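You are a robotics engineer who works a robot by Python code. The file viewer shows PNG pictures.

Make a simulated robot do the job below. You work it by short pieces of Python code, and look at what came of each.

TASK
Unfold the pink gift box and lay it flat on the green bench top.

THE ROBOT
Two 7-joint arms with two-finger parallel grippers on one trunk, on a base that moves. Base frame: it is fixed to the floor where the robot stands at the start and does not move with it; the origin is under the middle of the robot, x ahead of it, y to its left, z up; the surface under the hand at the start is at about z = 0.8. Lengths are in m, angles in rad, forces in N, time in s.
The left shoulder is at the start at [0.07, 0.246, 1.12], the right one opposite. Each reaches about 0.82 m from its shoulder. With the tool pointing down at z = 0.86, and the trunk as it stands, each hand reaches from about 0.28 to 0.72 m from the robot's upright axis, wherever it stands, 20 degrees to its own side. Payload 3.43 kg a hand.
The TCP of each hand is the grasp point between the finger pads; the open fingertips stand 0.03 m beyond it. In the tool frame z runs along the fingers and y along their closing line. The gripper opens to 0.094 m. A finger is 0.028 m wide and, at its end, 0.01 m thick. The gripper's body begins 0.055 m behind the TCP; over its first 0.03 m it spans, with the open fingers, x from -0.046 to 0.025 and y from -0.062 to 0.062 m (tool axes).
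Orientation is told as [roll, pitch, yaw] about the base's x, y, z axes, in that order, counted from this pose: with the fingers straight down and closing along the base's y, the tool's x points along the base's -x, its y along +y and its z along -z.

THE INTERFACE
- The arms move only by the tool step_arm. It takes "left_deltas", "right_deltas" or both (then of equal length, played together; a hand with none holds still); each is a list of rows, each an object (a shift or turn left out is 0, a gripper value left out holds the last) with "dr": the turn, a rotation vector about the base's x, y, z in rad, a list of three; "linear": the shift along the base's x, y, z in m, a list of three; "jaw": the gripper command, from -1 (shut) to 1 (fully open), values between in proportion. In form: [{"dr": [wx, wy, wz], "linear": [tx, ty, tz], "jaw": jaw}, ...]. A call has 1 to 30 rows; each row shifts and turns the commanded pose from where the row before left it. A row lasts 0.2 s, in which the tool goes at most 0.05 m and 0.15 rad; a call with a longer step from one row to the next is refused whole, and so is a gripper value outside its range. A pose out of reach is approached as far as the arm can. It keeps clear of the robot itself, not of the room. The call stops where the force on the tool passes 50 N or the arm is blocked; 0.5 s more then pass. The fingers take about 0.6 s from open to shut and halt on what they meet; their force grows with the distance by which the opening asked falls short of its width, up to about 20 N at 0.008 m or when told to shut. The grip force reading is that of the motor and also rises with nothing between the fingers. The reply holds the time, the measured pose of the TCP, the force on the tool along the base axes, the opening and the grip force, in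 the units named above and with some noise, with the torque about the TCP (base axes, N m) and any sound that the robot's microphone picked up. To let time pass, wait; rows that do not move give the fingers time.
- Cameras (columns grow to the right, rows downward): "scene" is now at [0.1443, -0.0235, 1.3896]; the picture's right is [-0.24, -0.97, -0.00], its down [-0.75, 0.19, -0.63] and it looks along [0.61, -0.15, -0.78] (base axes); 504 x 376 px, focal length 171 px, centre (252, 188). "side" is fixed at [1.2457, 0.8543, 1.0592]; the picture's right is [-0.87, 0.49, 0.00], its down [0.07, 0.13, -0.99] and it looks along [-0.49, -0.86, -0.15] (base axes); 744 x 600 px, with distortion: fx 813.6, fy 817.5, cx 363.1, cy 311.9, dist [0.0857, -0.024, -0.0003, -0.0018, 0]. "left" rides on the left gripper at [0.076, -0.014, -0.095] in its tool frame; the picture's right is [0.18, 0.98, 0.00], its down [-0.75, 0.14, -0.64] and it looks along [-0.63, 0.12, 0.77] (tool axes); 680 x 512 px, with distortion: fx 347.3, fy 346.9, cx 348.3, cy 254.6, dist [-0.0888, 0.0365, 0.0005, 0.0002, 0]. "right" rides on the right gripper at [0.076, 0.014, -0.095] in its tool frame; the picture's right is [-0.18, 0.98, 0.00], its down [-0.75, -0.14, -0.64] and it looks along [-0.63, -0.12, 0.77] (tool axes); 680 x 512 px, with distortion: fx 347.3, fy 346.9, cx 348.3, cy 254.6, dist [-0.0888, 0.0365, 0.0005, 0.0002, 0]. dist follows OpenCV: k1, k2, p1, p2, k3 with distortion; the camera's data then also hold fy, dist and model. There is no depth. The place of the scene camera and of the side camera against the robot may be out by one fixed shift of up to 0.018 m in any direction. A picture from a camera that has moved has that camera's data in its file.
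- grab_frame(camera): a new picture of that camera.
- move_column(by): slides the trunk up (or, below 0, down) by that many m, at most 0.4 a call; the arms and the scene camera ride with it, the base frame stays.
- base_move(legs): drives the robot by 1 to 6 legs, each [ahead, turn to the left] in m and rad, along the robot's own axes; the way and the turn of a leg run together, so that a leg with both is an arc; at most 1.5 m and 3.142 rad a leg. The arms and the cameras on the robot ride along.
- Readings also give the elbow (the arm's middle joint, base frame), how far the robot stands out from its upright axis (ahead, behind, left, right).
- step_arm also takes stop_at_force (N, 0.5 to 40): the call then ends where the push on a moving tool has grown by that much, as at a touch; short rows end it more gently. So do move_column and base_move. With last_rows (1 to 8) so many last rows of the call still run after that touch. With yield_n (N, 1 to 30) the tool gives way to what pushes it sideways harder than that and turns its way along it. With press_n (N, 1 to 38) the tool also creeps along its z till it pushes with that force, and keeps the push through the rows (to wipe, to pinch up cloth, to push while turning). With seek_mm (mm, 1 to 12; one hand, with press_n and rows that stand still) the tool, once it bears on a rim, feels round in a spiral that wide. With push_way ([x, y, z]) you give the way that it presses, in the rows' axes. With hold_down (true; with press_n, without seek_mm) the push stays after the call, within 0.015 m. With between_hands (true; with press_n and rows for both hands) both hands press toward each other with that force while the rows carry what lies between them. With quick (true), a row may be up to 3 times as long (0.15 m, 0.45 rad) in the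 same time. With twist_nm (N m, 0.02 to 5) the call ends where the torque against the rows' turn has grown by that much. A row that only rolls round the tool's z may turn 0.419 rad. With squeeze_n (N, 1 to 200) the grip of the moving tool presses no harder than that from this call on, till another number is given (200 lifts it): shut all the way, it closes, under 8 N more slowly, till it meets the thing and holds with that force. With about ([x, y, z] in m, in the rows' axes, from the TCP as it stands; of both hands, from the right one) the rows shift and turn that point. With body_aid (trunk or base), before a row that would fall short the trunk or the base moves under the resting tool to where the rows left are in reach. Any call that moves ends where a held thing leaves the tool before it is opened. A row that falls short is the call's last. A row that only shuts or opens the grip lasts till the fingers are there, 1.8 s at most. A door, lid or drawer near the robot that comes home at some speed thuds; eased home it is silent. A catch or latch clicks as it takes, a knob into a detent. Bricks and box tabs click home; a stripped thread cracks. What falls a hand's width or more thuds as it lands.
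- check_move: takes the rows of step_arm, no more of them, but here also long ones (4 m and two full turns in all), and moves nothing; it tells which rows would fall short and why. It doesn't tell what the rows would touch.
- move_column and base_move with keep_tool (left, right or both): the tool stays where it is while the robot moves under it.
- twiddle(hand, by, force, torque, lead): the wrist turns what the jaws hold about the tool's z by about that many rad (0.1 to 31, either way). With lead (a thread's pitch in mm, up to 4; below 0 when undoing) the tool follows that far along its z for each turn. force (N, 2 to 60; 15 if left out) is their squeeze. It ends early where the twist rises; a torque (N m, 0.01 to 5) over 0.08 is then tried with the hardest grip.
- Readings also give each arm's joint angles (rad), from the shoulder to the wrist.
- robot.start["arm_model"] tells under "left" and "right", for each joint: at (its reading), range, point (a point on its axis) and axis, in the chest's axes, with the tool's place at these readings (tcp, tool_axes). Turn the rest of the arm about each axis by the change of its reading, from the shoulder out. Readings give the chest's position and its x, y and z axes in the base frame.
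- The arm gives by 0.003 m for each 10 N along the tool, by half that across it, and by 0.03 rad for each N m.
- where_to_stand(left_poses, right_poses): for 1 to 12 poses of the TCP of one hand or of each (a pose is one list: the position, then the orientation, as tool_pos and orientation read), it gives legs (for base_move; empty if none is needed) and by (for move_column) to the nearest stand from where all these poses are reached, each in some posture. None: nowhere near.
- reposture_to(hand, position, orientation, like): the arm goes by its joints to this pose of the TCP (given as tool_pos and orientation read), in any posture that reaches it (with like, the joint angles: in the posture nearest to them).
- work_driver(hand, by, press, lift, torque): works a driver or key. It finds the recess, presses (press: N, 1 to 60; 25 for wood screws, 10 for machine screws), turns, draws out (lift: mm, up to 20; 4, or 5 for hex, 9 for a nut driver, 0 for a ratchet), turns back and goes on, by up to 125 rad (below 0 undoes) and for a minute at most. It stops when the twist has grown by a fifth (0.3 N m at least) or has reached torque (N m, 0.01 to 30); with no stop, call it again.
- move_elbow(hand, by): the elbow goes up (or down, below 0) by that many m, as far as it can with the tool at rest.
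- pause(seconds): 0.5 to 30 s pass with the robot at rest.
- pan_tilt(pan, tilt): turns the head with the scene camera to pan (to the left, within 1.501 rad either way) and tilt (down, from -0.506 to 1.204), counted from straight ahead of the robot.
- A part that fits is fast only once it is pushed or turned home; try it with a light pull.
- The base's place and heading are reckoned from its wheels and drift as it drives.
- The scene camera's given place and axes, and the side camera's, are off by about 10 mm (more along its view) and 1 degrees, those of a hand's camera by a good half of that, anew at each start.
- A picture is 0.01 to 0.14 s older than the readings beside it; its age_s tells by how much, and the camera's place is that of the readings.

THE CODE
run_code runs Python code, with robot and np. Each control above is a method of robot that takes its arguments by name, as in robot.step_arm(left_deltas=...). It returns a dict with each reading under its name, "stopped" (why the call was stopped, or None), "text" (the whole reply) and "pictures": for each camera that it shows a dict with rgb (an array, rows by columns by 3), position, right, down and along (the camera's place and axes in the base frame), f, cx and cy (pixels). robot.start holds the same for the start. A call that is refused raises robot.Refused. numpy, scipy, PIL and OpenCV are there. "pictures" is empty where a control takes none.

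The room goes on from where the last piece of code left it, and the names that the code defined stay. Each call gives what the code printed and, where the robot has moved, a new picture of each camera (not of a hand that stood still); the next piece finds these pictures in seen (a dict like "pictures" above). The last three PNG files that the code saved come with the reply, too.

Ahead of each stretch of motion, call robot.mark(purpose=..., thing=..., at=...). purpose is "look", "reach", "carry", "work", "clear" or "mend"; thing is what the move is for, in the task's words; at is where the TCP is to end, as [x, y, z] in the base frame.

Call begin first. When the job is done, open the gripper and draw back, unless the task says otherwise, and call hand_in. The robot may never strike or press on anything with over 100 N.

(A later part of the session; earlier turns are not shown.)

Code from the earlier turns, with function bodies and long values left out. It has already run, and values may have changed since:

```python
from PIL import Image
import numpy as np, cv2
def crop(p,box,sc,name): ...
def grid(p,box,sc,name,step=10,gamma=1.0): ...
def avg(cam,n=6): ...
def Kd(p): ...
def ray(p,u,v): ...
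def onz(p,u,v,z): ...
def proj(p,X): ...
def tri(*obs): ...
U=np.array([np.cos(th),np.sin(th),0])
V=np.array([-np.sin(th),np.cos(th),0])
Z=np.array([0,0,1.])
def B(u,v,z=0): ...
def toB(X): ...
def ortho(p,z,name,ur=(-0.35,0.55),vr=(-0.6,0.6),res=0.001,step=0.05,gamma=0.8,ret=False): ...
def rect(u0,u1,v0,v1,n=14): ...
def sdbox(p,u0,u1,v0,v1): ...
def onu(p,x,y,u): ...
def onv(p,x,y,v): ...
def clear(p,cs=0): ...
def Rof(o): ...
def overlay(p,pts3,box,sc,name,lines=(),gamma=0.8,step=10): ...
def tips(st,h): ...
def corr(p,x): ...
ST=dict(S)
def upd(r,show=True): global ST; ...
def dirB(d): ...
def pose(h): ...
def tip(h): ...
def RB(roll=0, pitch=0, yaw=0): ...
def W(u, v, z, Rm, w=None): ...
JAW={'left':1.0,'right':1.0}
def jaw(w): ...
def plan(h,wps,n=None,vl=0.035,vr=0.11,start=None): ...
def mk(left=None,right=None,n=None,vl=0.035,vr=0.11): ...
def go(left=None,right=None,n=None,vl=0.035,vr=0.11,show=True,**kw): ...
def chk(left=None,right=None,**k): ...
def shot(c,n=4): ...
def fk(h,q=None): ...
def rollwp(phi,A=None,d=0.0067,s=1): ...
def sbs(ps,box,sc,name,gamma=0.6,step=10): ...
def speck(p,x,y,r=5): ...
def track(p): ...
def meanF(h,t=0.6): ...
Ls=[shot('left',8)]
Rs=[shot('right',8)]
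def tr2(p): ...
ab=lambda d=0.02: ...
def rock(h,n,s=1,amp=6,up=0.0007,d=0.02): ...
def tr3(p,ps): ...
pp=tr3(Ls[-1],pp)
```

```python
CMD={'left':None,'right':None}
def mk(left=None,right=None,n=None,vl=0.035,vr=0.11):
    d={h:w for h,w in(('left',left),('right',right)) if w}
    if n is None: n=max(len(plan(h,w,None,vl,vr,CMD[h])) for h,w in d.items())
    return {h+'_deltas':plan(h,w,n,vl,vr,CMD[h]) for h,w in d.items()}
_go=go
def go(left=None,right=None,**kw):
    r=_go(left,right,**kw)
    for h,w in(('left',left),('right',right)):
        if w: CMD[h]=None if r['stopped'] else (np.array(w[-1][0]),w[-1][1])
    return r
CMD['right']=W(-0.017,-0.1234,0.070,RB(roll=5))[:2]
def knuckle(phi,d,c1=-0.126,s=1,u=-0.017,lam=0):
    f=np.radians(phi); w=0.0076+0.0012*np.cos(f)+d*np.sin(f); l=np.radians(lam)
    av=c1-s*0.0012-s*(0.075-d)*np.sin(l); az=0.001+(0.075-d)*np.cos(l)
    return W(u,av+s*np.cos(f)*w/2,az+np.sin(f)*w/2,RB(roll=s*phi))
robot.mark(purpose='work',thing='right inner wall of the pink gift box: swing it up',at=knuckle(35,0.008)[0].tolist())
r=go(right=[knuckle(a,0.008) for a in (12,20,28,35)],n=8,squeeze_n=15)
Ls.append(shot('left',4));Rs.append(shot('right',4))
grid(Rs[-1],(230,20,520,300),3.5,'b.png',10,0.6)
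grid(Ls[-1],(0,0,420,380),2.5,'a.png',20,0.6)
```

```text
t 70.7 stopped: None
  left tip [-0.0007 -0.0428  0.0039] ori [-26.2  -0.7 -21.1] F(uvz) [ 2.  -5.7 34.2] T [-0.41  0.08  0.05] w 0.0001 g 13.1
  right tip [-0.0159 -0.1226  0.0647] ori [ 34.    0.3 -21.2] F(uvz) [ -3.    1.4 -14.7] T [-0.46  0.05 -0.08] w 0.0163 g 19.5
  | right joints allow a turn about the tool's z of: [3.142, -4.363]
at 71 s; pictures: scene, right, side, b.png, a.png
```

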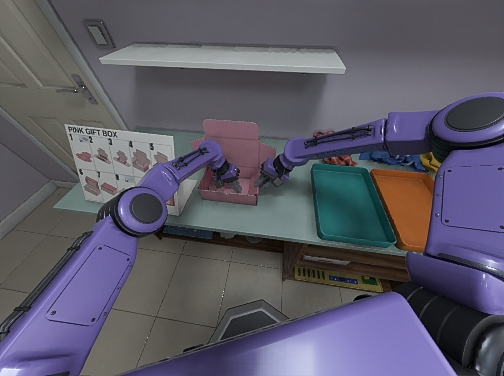

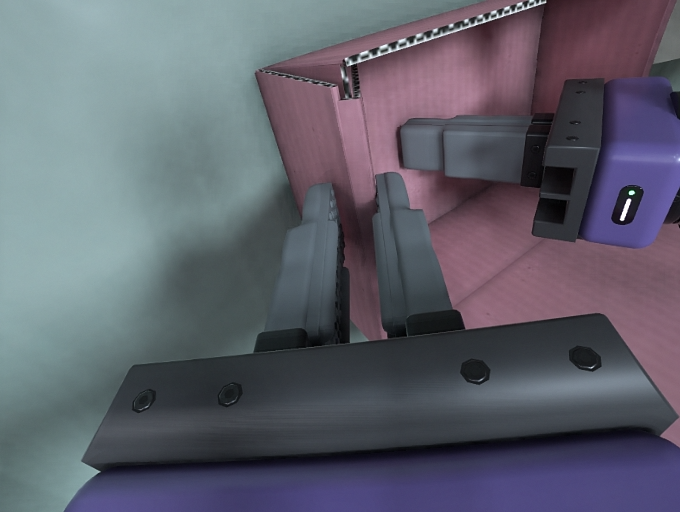

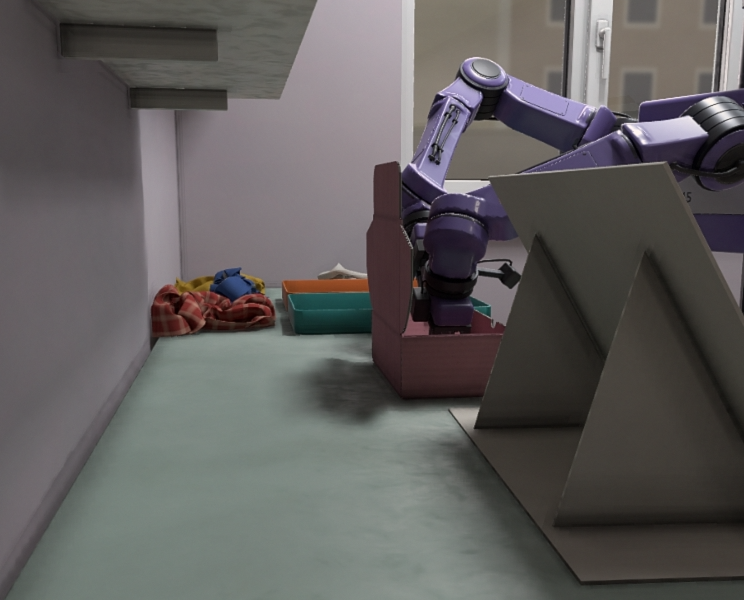

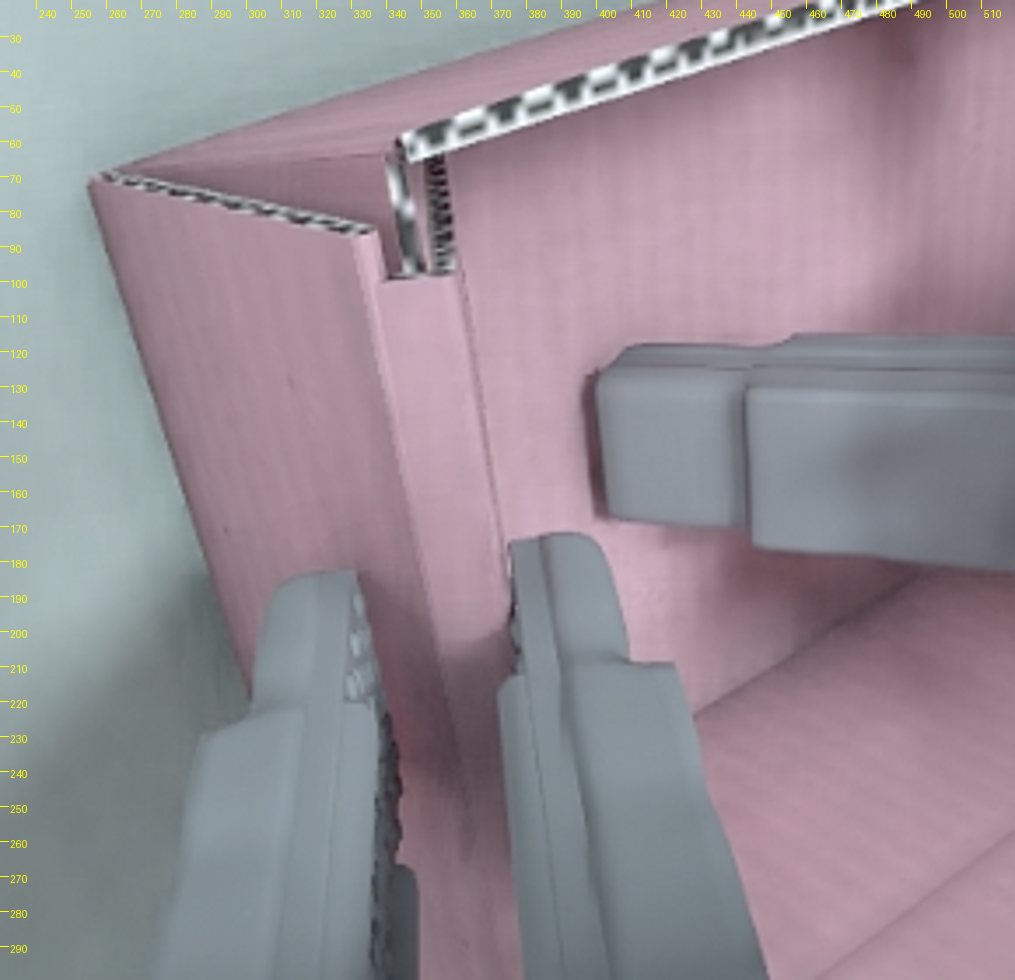

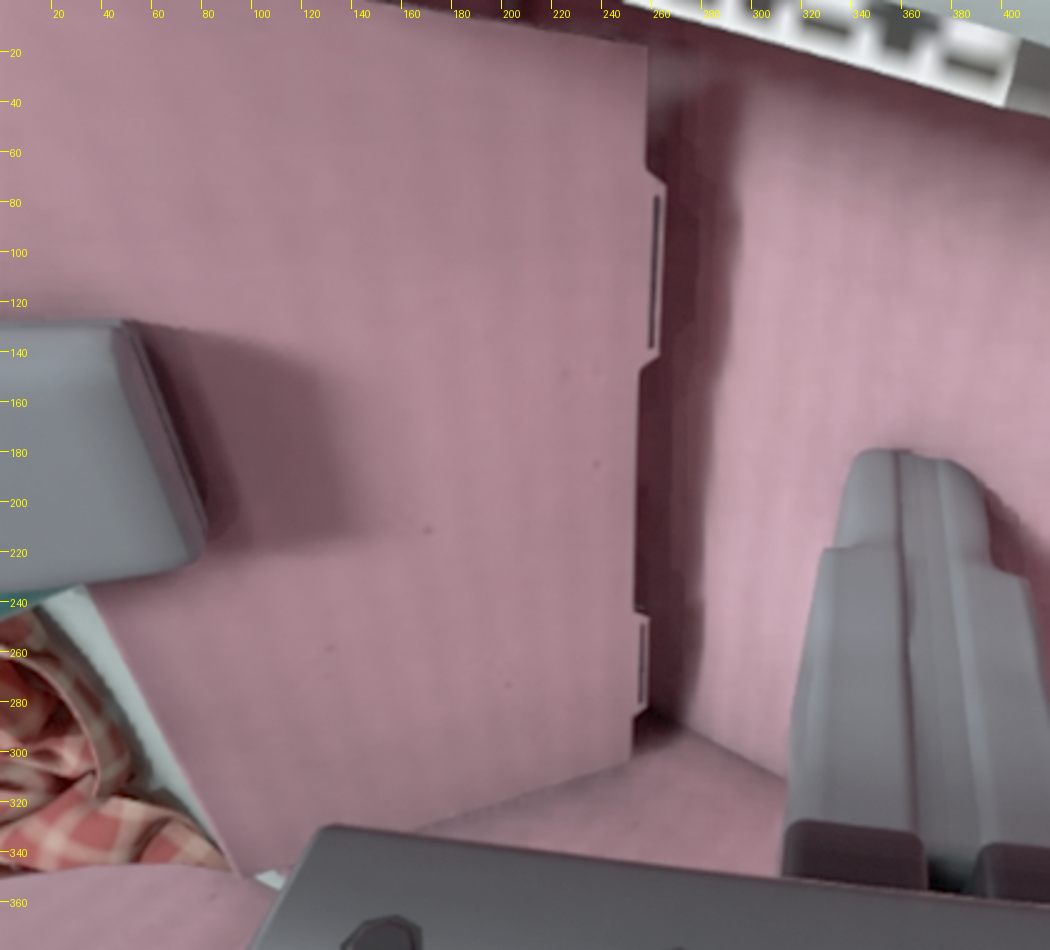

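```python
print(onu(Ls[-1],258,17,-0.0655),onu(Ls[-1],252,303,0.070))
wp=[knuckle(a,d) for a,d in ((43,0.009),(52,0.009),(60,0.009),(68,0.009))]
chk(right=wp)
robot.mark(purpose='work',thing='right inner wall of the pink gift box: swing it up',at=wp[-1][0].tolist())
r=go(right=wp,n=8)
Ls.append(shot('left',4));Rs.append(shot('right',4))
grid(Rs[-1],(200,0,560,300),3,'b.png',10,0.6)
```

```text
[-0.0655 -0.0607  0.0502] [ 0.07   -0.0838  0.021 ]
every row is in reach
t 73.0 stopped: None
  left tip [-0.0008 -0.0423  0.0039] ori [-25.9  -0.9 -21.1] F(uvz) [ 1.5 -4.4 34.5] T [-0.35  0.05  0.04] w 0.0001 g 13.7
  right tip [-0.0156 -0.1263  0.0711] ori [ 66.9   0.  -21.3] F(uvz) [-1.7 -4.7 -6.6] T [-0.49  0.09  0.04] w 0.0195 g 20.2
  | right joints allow a turn about the tool's z of: [3.665, -3.665]
at 74 s; pictures: scene, right, side, b.png
```

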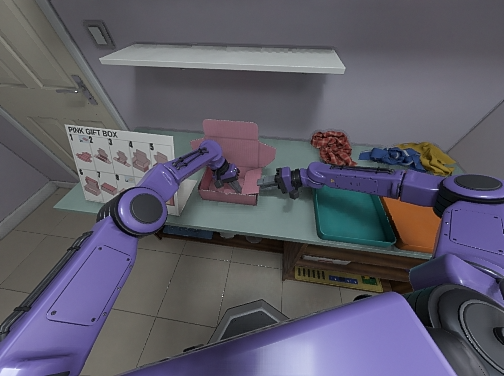

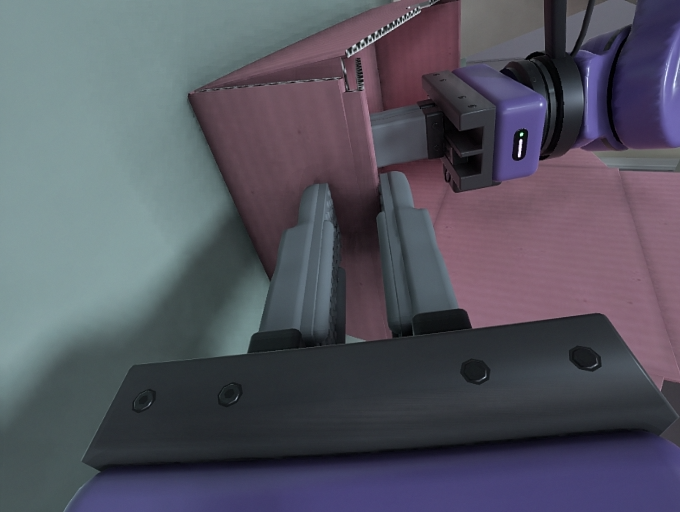

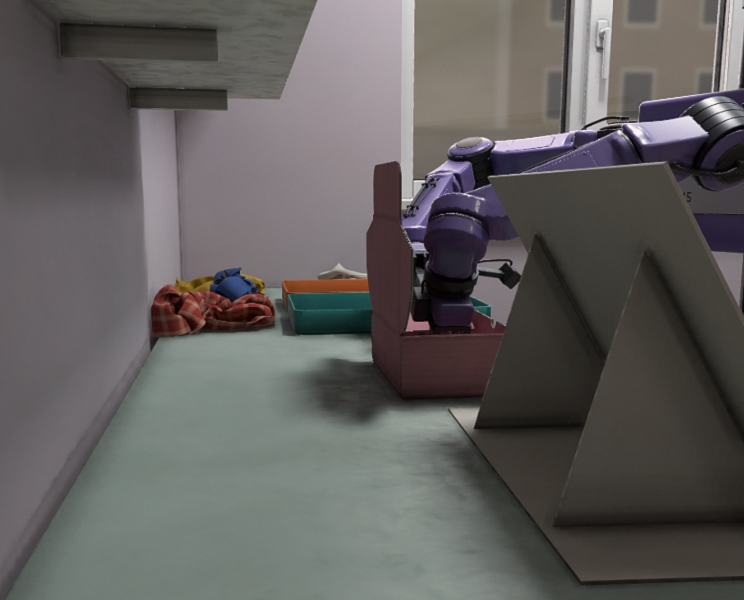

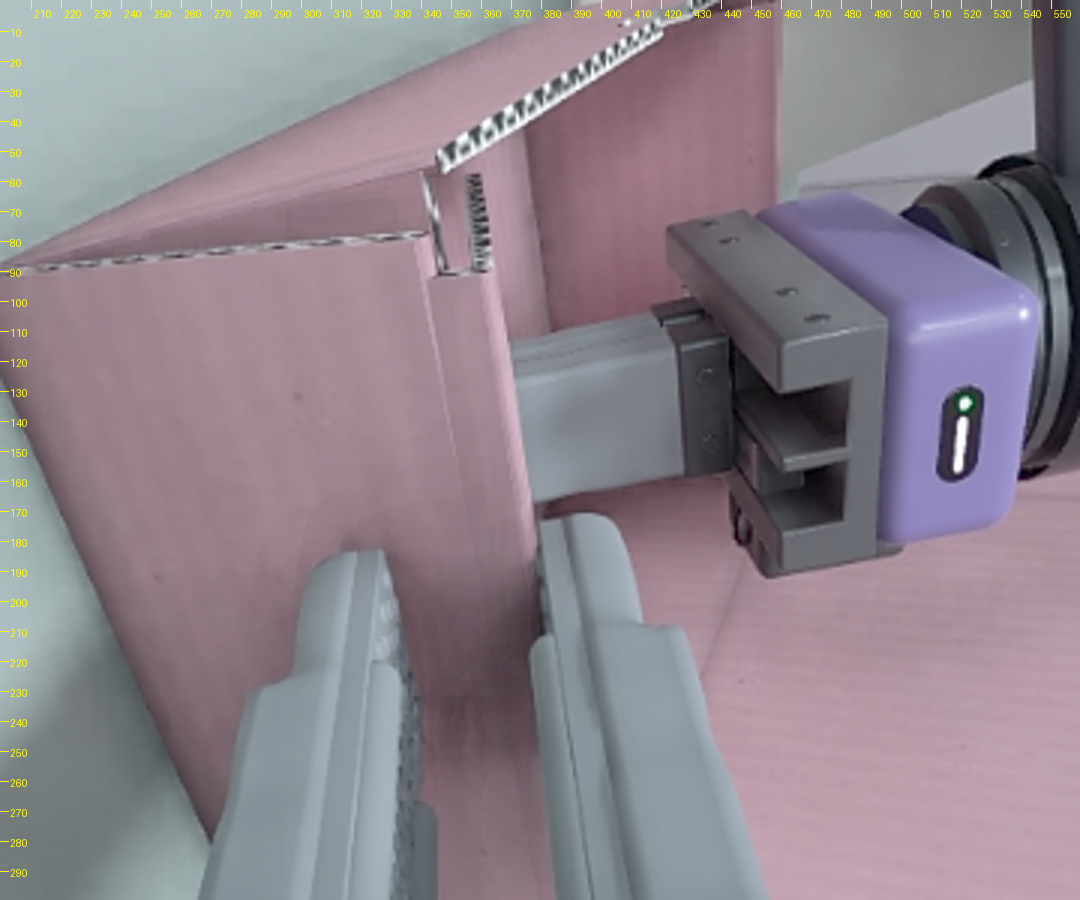

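```python
print(np.array([toB(p) for p in fk('right')]))
grid(Ls[-1],(0,0,500,400),2.2,'a.png',20,0.6)
```

```text
[[-0.457  -0.3382  0.3203]
 [-0.4316 -0.4027  0.3202]
 [-0.3663 -0.4599  0.3193]
 [-0.1962 -0.5731  0.3045]
 [-0.1215 -0.5063  0.2566]
 [-0.0151 -0.3301  0.1598]
 [-0.0154 -0.2795  0.1383]
 [-0.016  -0.1553  0.0854]]
at 74 s; pictures: a.png
```

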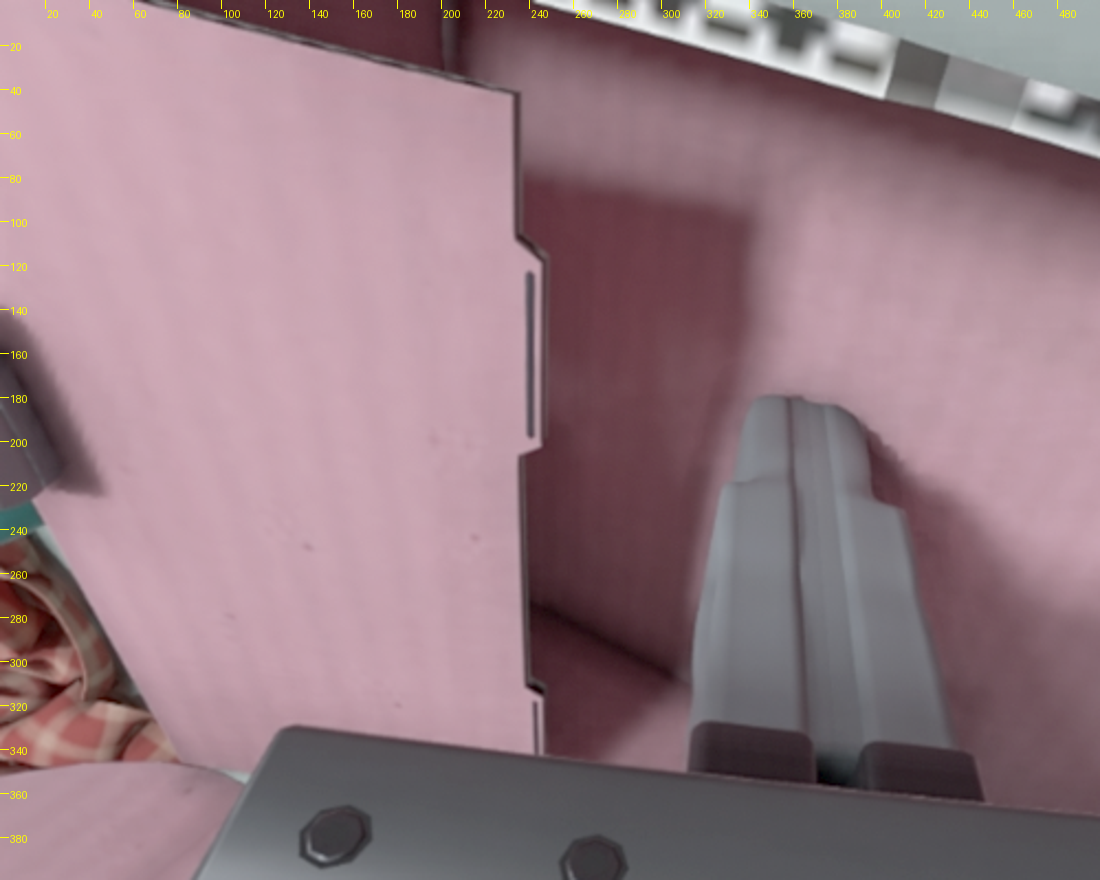

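```python
print(onu(Ls[-1],246,201,-0.021))
def lean(lam,phi,t0=(-0.1252,0.0718),s=1,u=-0.0165):
    l=np.radians(lam); return W(u,t0[0]-s*0.075*np.sin(l),t0[1]-0.075*(1-np.cos(l)),RB(roll=s*phi))
wp=[lean(5,69),lean(12,70),lean(20,71),lean(28,71)]
chk(right=wp+[lean(45,71)])
robot.mark(purpose='work',thing='right side wall of the pink gift box: lean it outward',at=wp[-1][0].tolist())
r=go(right=wp,n=8,stop_at_force=22)
Ls.append(shot('left',4));Rs.append(shot('right',4))
grid(Rs[-1],(200,0,560,300),3,'b.png',10,0.6)
grid(Ls[-1],(0,0,500,400),2.2,'a.png',20,0.6)
```

```text
[-0.021  -0.061   0.0536]
every row is in reach
t 78.1 stopped: None
  left tip [-0.0008 -0.0423  0.0039] ori [-25.7  -1.3 -21. ] F(uvz) [ 5.9 -4.9 34.4] T [-0.37 -0.07  0.07] w 0.0001 g 13.7
  right tip [-0.0154 -0.1622  0.0682] ori [ 71.6  -0.2 -21.1] F(uvz) [-3.2 -3.9 10.5] T [0.2  0.13 0.04] w 0.0105 g 20.1
  | right joints allow a turn about the tool's z of: [3.665, -3.491]
at 78 s; pictures: scene, right, side, b.png, a.png
```

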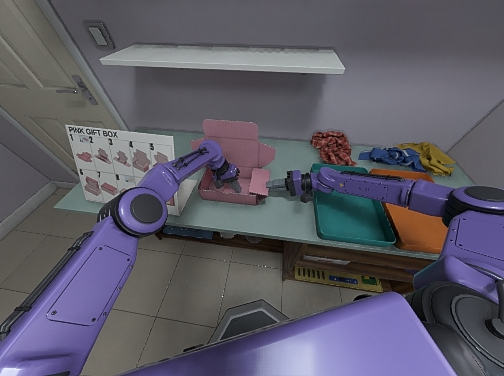

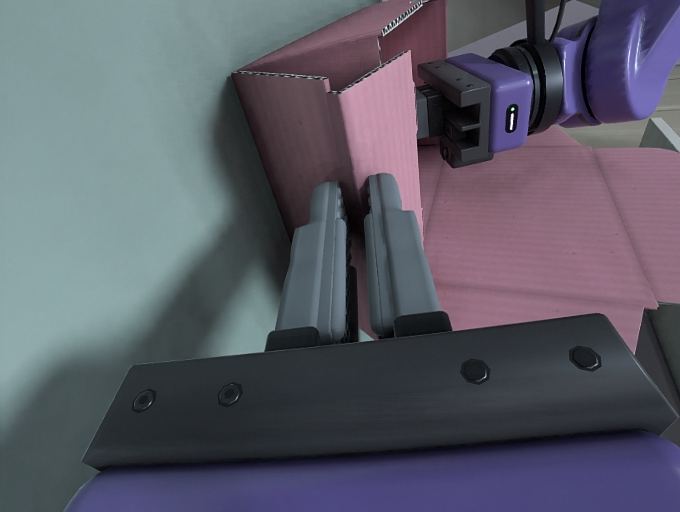

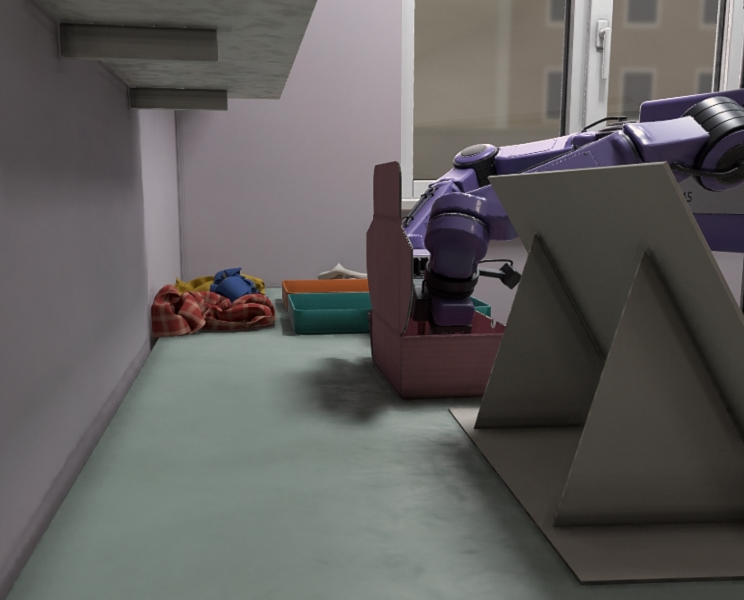

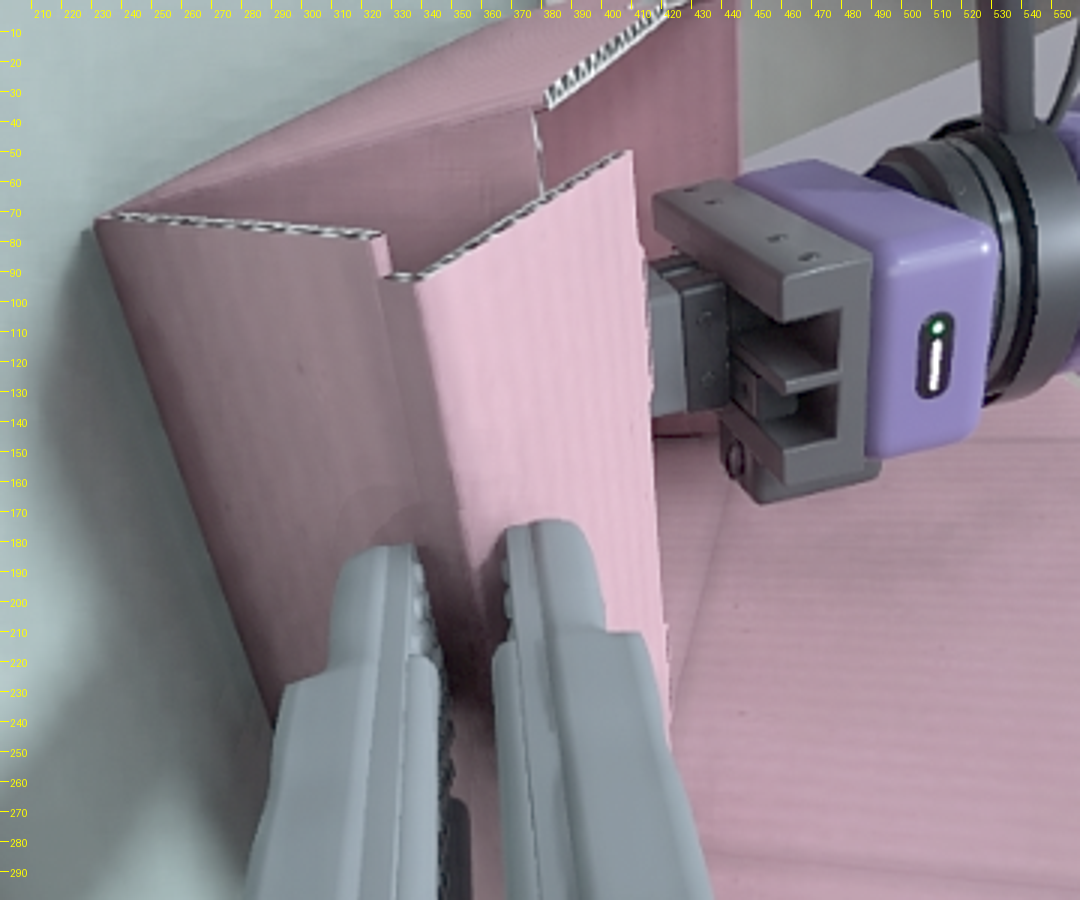

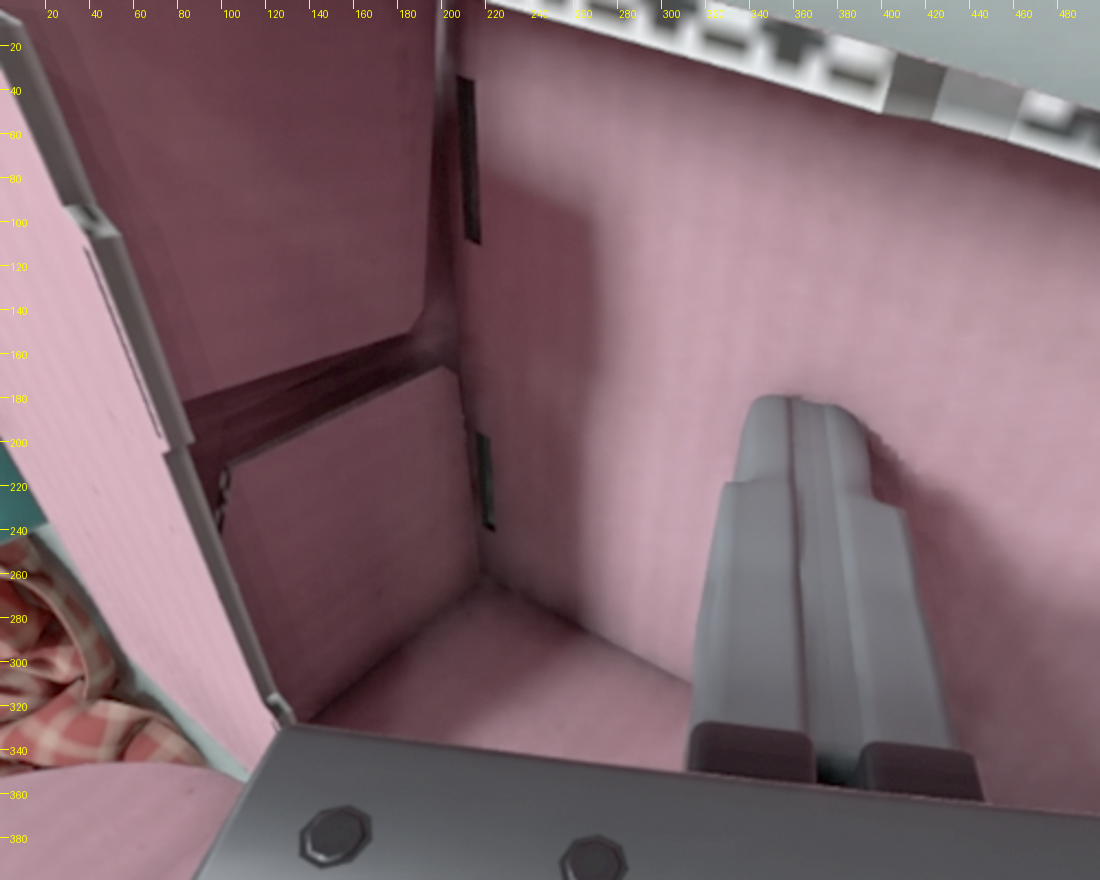

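```python
print('tab corner',onu(Ls[-1],88,200,-0.021),'edge corner',onu(Rs[-1],409,50,-0.0655),'c2',onu(Rs[-1],339,93,-0.0655),'c1',onu(Rs[-1],327,77,-0.070),'ear',onu(Rs[-1],378,37,-0.075))
CMD['right']=None
r=upd(robot.step_arm(right_deltas=[{'linear':(Z*0.003).tolist(),'jaw':jaw(0.02)},{'linear':(Z*0.002-V*0.004).tolist(),'jaw':jaw(0.026)}]),False);JAW['right']=jaw(0.026)
Lq=shot('left');Rq=shot('right')
print('tab corner',onu(Lq,88,200,-0.021)); print(toB(tip('right')))
grid(Lq,(0,0,300,400),2.5,'a.png',20,0.6)
```

```text
tab corner [-0.021  -0.0901  0.0785] edge corner [-0.0655 -0.1152  0.0862] c2 [-0.0655 -0.1687  0.0741] c1 [-0.07  -0.166  0.07 ] ear [-0.075  -0.1372  0.0799]
tab corner [-0.021  -0.09    0.0794]
[-0.0167 -0.164   0.0686]
at 79 s; pictures: scene, right, side, a.png
```

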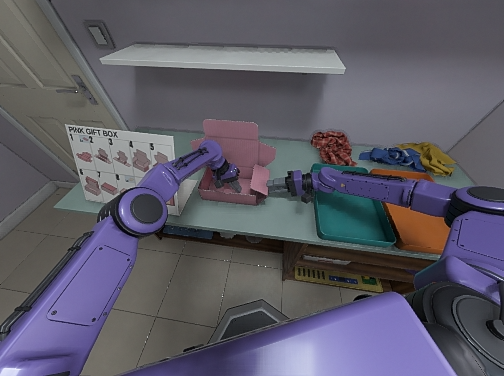

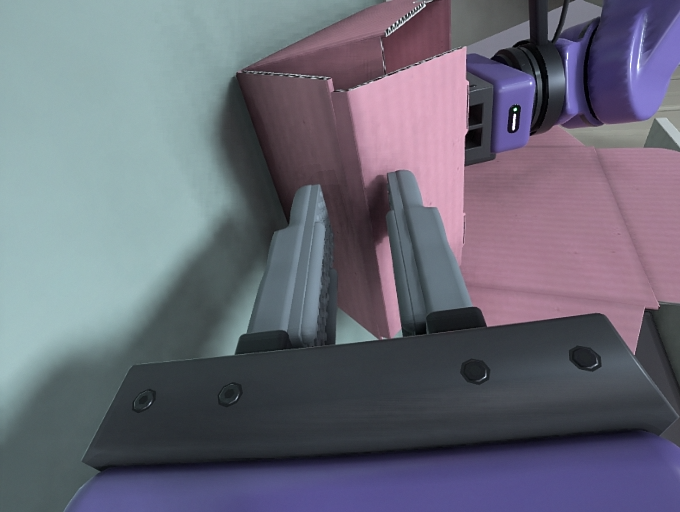

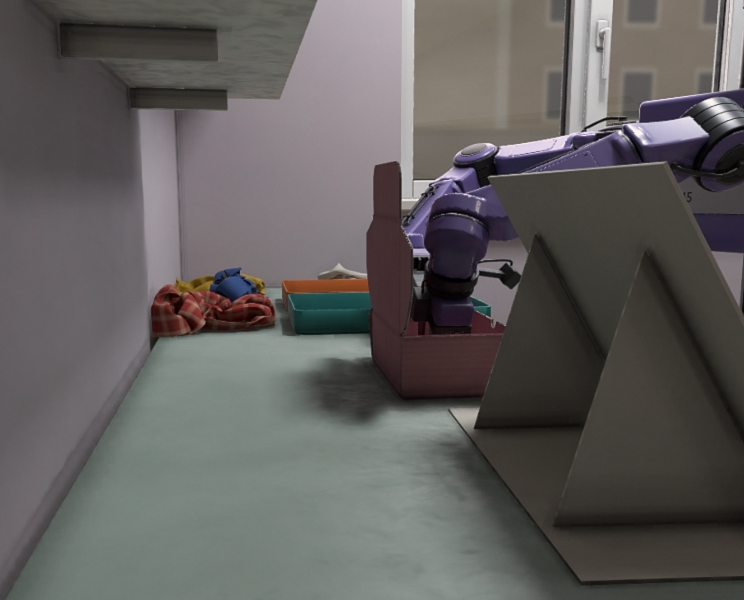

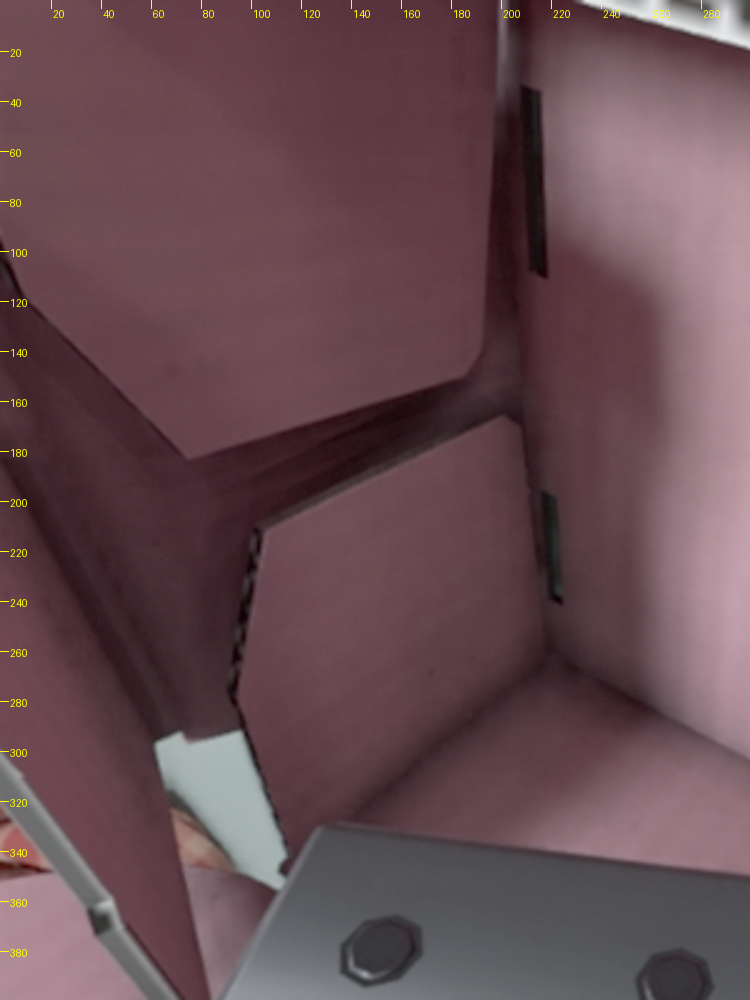

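```python
print('edge corner',onu(Rq,466,47,-0.0655),onu(Rq,466,47,-0.062),'c2',onu(Rq,347,91,-0.0655),onu(Rq,347,91,-0.062),'c1',onu(Rq,332,77,-0.070),onu(Rq,332,77,-0.067),'b',onu(Rq,238,73,-0.070),onu(Rq,238,73,-0.067))
print('L tab',onu(Lq,40,366,0.023))
print('back ear',[onv(Lq,x,y,-0.122) for x,y in [(104,211),(94,279),(115,343),(202,165),(217,258)]])
print('front ear',[onv(Lq,x,y,-0.122) for x,y in [(75,183),(8,118),(186,150)]])
Sq=shot('scene',8);grid(Sq,(190,140,310,220),8,'a.png',10,0.8)
```

```text
edge corner [-0.0655 -0.1244  0.1069] [-0.062  -0.106   0.1057] c2 [-0.0655 -0.1702  0.0745] [-0.062  -0.1573  0.0693] c1 [-0.07   -0.1696  0.0702] [-0.067  -0.1565  0.0644] b [-0.07   -0.1419  0.015 ] [-0.067  -0.1254  0.0025]
L tab [ 0.023  -0.0922  0.1063]
back ear [array([ 0.0078, -0.122 ,  0.0601]), array([ 0.0344, -0.122 ,  0.0722]), array([ 0.0759, -0.122 ,  0.075 ]), array([ 0.0081, -0.122 ,  0.0101]), array([ 0.072 , -0.122 ,  0.0052])]
front ear [array([-0.0069, -0.122 ,  0.0663]), array([-0.0311, -0.122 ,  0.076 ]), array([-0.0024, -0.122 ,  0.0186])]
at 79 s; pictures: a.png
```

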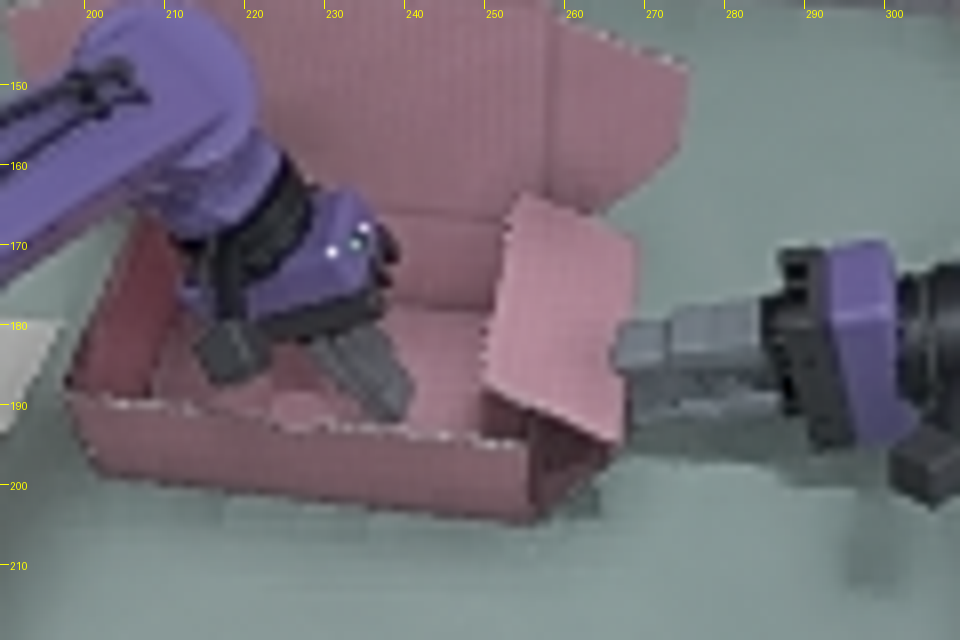

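```python
def pad(v,z,phi,w,u=0.003,s=1):
    f=np.radians(phi); return W(u,v-s*np.cos(f)*w/2,z-np.sin(f)*w/2,RB(roll=s*phi),w)
CMD['right']=None
wa=[W(-0.016,-0.182,0.076,RB(roll=69),0.03),W(-0.008,-0.172,0.125,RB(roll=42),0.05),pad(-0.084,0.130,10,0.05),pad(-0.085,0.094,10,0.05)]
wb=[pad(-0.125,0.096,9,0.05),pad(-0.16,0.087,7,0.05),pad(-0.185,0.071,5,0.05),pad(-0.208,0.056,3,0.05),pad(-0.2355,0.049,1,0.048),pad(-0.255,0.029,0,0.044),pad(-0.262,0.010,-1,0.04)]
chk(right=wa+wb,vl=0.05,vr=0.15,n=30)
robot.mark(purpose='reach',thing='free edge of the right inner wall',at=wa[-1][0].tolist())
r=go(right=wa,vl=0.025)
grid(shot('left'),(0,0,340,512),2,'a.png',20,0.6)
```

```text
every row is in reach
t 82.4 stopped: None
  left tip [-0.0008 -0.0423  0.0039] ori [-26.   -0.9 -21. ] F(uvz) [ 4.5 -6.3 33.6] T [-0.4  -0.03  0.14] w 0.0001 g 13.5
  right tip [ 0.0027 -0.1099  0.0895] ori [ 10.    0.  -21.5] F(uvz) [0.4 0.3 0. ] T [ 0.01 -0.01  0.01] w 0.0493 g 0.1
  | right joints allow a turn about the tool's z of: [2.443, -4.712]
at 82 s; pictures: scene, right, side, a.png
```

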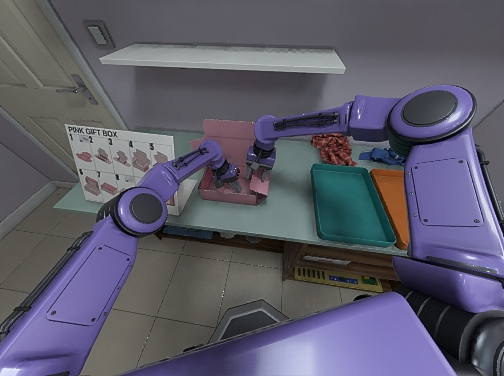

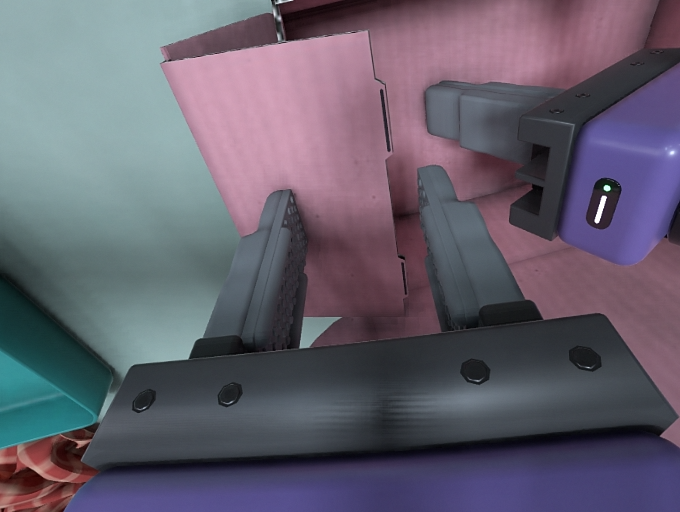

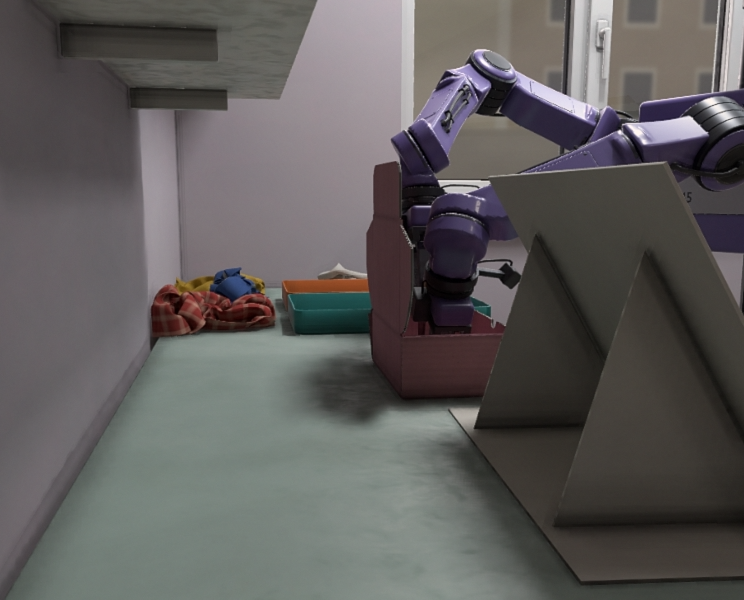

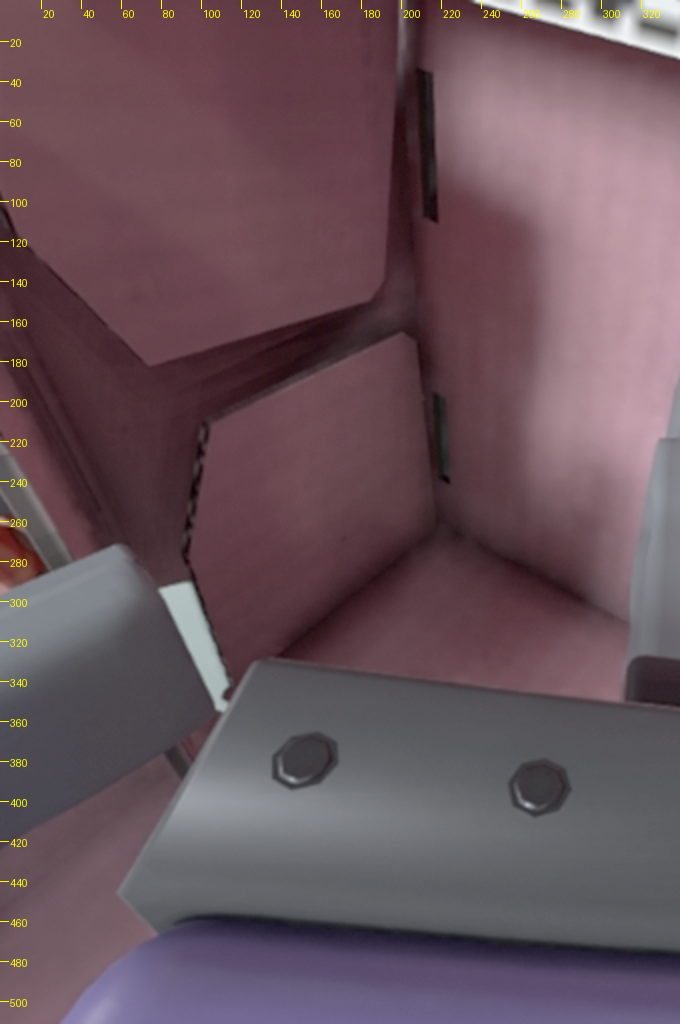

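```python
Rq=shot('right');Lq=shot('left')
def closest_to_uline(p,x,y,q,x2,y2):
    # two rays on the same line parallel to U: intersect in the (v,z) plane
    A=[];b=[]
    for pp_,a,c in((p,x,y),(q,x2,y2)):
        o,d=ray(pp_,a,c); o=toB(o); d=dirB(d); n=np.array([-d[2],d[1]]);A.append(n);b.append(n@o[1:])
    return np.linalg.solve(A,b)
print(closest_to_uline(Rq,391,205,Lq,30,278))
print(onu(Rq,403,316,0.070),onu(Rq,369,30,-0.0635),onu(Rq,161,63,-0.0635))
```

```text
[-0.0968  0.0964]
[ 0.07   -0.0975  0.0959] [-0.0635 -0.101   0.1181] [-0.0635 -0.1641  0.0725]
at 82 s; pictures: none, as the robot has not moved
```

```python
wb=[pad(-0.125,0.087,2,0.075),pad(-0.158,0.080,1,0.075),pad(-0.183,0.066,0,0.07),pad(-0.208,0.054,0,0.06),pad(-0.2355,0.048,0,0.05),pad(-0.255,0.029,0,0.044),pad(-0.262,0.012,-1,0.04)]
robot.mark(purpose='work',thing='right side of the pink gift box: fold it out flat',at=pad(-0.262,0.002,-1,0.04)[0].tolist())
r=go(right=[pad(-0.091,0.085,3,0.075)],n=4,show=False)
r=go(right=wb[:4],vl=0.016)
print(ST['right_ft_force'])
```

```text
t 86.1 stopped: None
  left tip [-0.0008 -0.0423  0.0039] ori [-26.   -0.9 -21. ] F(uvz) [ 4.7 -6.3 34.7] T [-0.36  0.01  0.08] w 0.0001 g 13.9
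  right tip [ 0.0028 -0.2375  0.0529] ori [  0.    0.  -21.4] F(uvz) [-1.2  0.5  0.1] T [ 0.01 -0.03 -0.01] w 0.0597 g 0.1
  | right joints allow a turn about the tool's z of: [2.793, -4.712]
[-0.9, 0.9, 0.1]
at 86 s; pictures: scene, right, side
```

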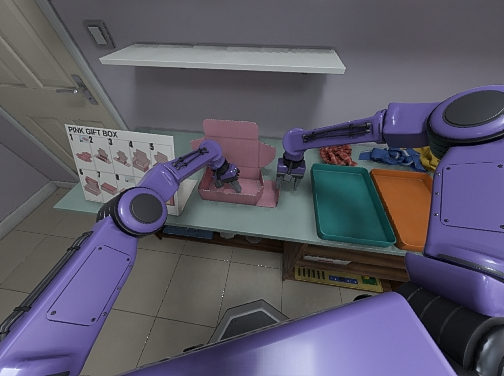

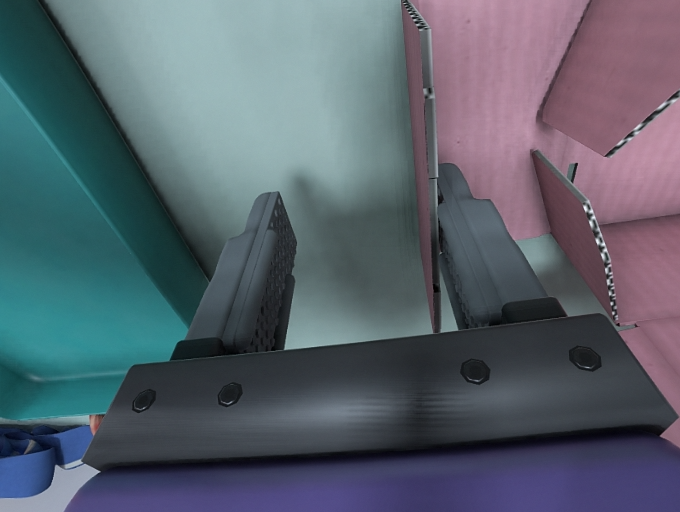

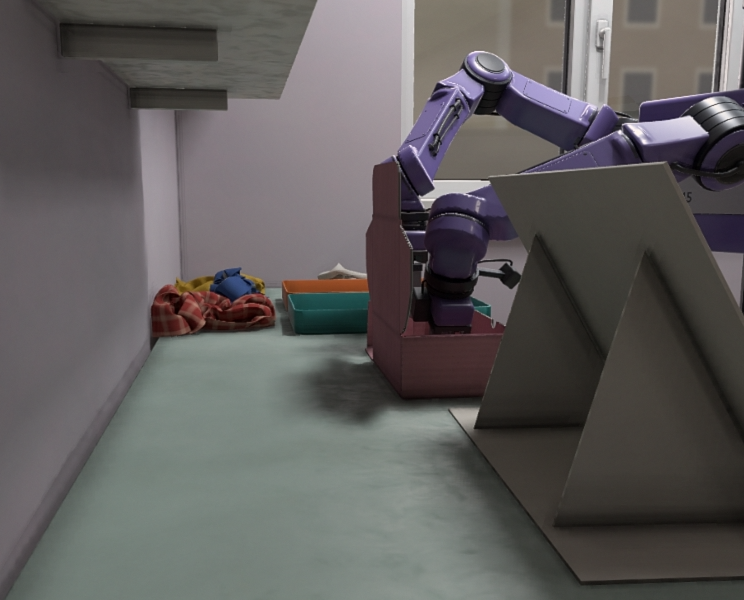

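```python
r=go(right=wb[4:]+[pad(-0.262,0.001,-1,0.04)],vl=0.014)
Rq=shot('right');Lq=shot('left')
Image.fromarray(Lq['rgb']).save('a.png')
```

```text
t 88.0 stopped: None
  left tip [-0.0001 -0.043   0.0042] ori [-26.  -1. -21.] F(uvz) [ 4.5 -6.  33.5] T [-0.34 -0.04  0.06] w 0.0001 g 13.9
  right tip [ 0.0033 -0.2805  0.0038] ori [ -0.6  -0.3 -21.5] F(uvz) [-0.1  3.   6.1] T [ 0.18  0.06 -0.02] w 0.0408 g 0.6
  | right joints allow a turn about the tool's z of: [2.967, -4.538]
at 88 s; pictures: scene, right, side, a.png
```

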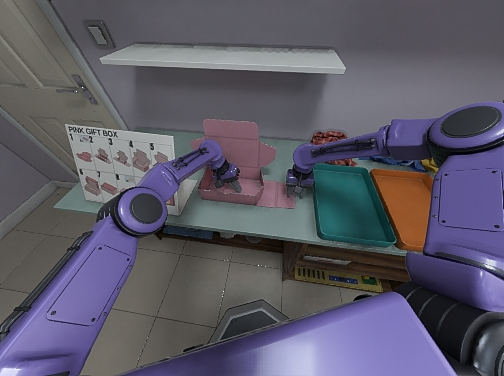

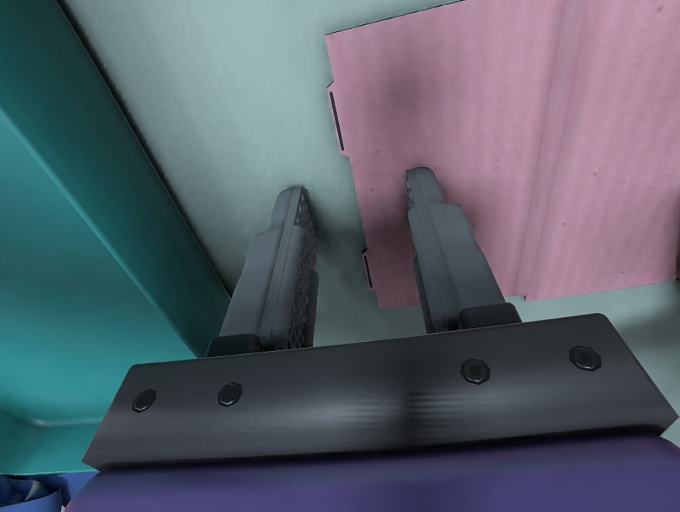

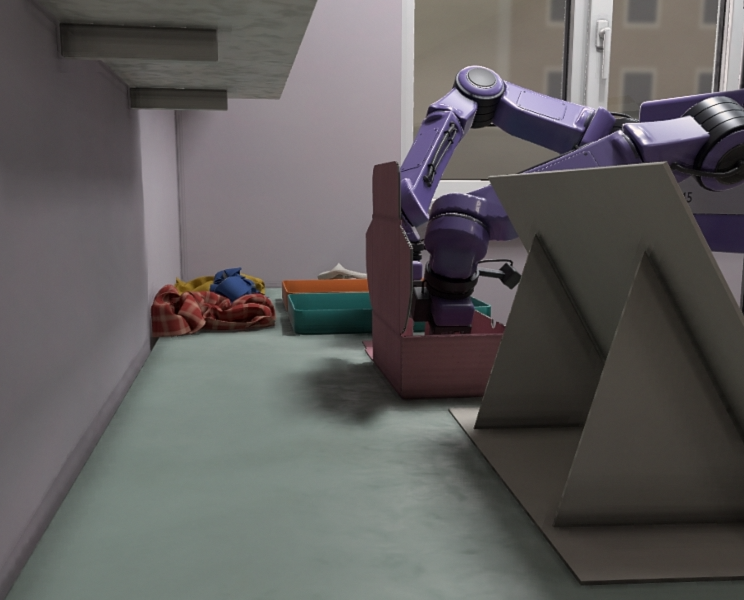

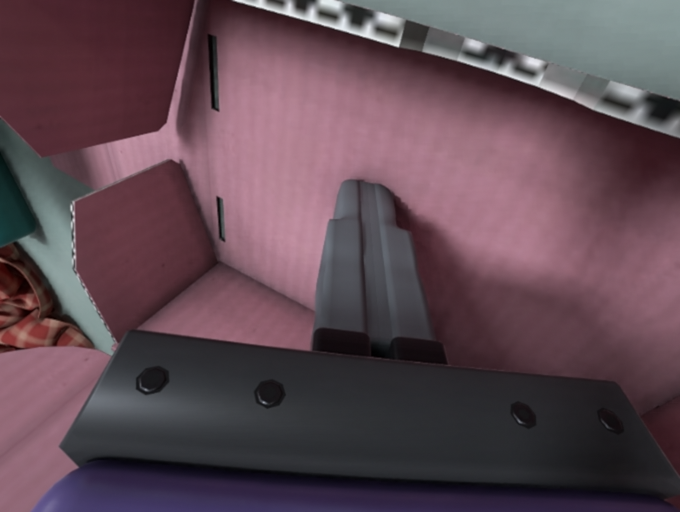

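```python
print('inner wall corners',[toB(onz(Rq,x,y,0.802)) for x,y in [(326,35),(379,308),(328,88),(341,152),(362,251),(369,290),(525,301),(675,281)]])
print('tray foot',[toB(onz(Rq,x,y,0.800)) for x,y in [(58,3),(150,160),(230,297)]],'rim',[toB(onz(Rq,x,y,0.850)) for x,y in [(5,110),(100,230),(190,345)]])
print('slots',[toB(onz(Lq,x,y,0.802)) for x,y in [(213,35),(216,109),(220,197),(222,240)]])
RE=RB(roll=12,yaw=90)
we=[W(0.003,-0.262,0.05,RB(roll=0,yaw=10),0.03),W(0.003,-0.22,0.105,RB(roll=5,yaw=35),0.01)]
robot.mark(purpose='reach',thing='right ears of the pink gift box',at=W(0.002,-0.112,0.05,RE)[0].tolist())
r=go(right=we,vl=0.03)
Rq=shot('right');Lq=shot('left');Sq=shot('scene',8);grid(Sq,(190,140,320,220),8,'a.png',10,0.8)
Image.fromarray(Lq['rgb']).save('b.png')
```

```text
inner wall corners [array([-0.0596, -0.279 ,  0.002 ]), array([ 0.071 , -0.2791,  0.002 ]), array([-0.0439, -0.2818,  0.002 ]), array([-0.0204, -0.282 ,  0.002 ]), array([ 0.0293, -0.2818,  0.002 ]), array([ 0.0559, -0.2824,  0.002 ]), array([ 0.0796, -0.2004,  0.002 ]), array([ 0.0781, -0.1227,  0.002 ])]
tray foot [array([-0.0836, -0.3579,  0.    ]), array([-0.0309, -0.3578,  0.    ]), array([ 0.0508, -0.3577,  0.    ])] rim [array([-0.0654, -0.3481,  0.05  ]), array([-0.0316, -0.3483,  0.05  ]), array([ 0.0243, -0.349 ,  0.05  ])]
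slots [array([-0.047 , -0.1191,  0.002 ]), array([-0.0176, -0.1192,  0.002 ]), array([ 0.0291, -0.1196,  0.002 ]), array([ 0.059 , -0.1201,  0.002 ])]
t 90.1 stopped: None
  left tip [-0.     -0.0428  0.0042] ori [-26.1  -0.6 -20.9] F(uvz) [ 1.6 -5.3 35. ] T [-0.38  0.07  0.11] w 0.0001 g 14.0
  right tip [ 0.003  -0.2173  0.1011] ori [ 4.7 -3.  11.5] F(uvz) [-1.3  5.6 -9.6] T [ 0.24  0.15 -1.09] w 0.0204 g 20.2
  | right joints allow a turn about the tool's z of: [3.316, -4.014]
at 90 s; pictures: scene, right, side, a.png, b.png
```

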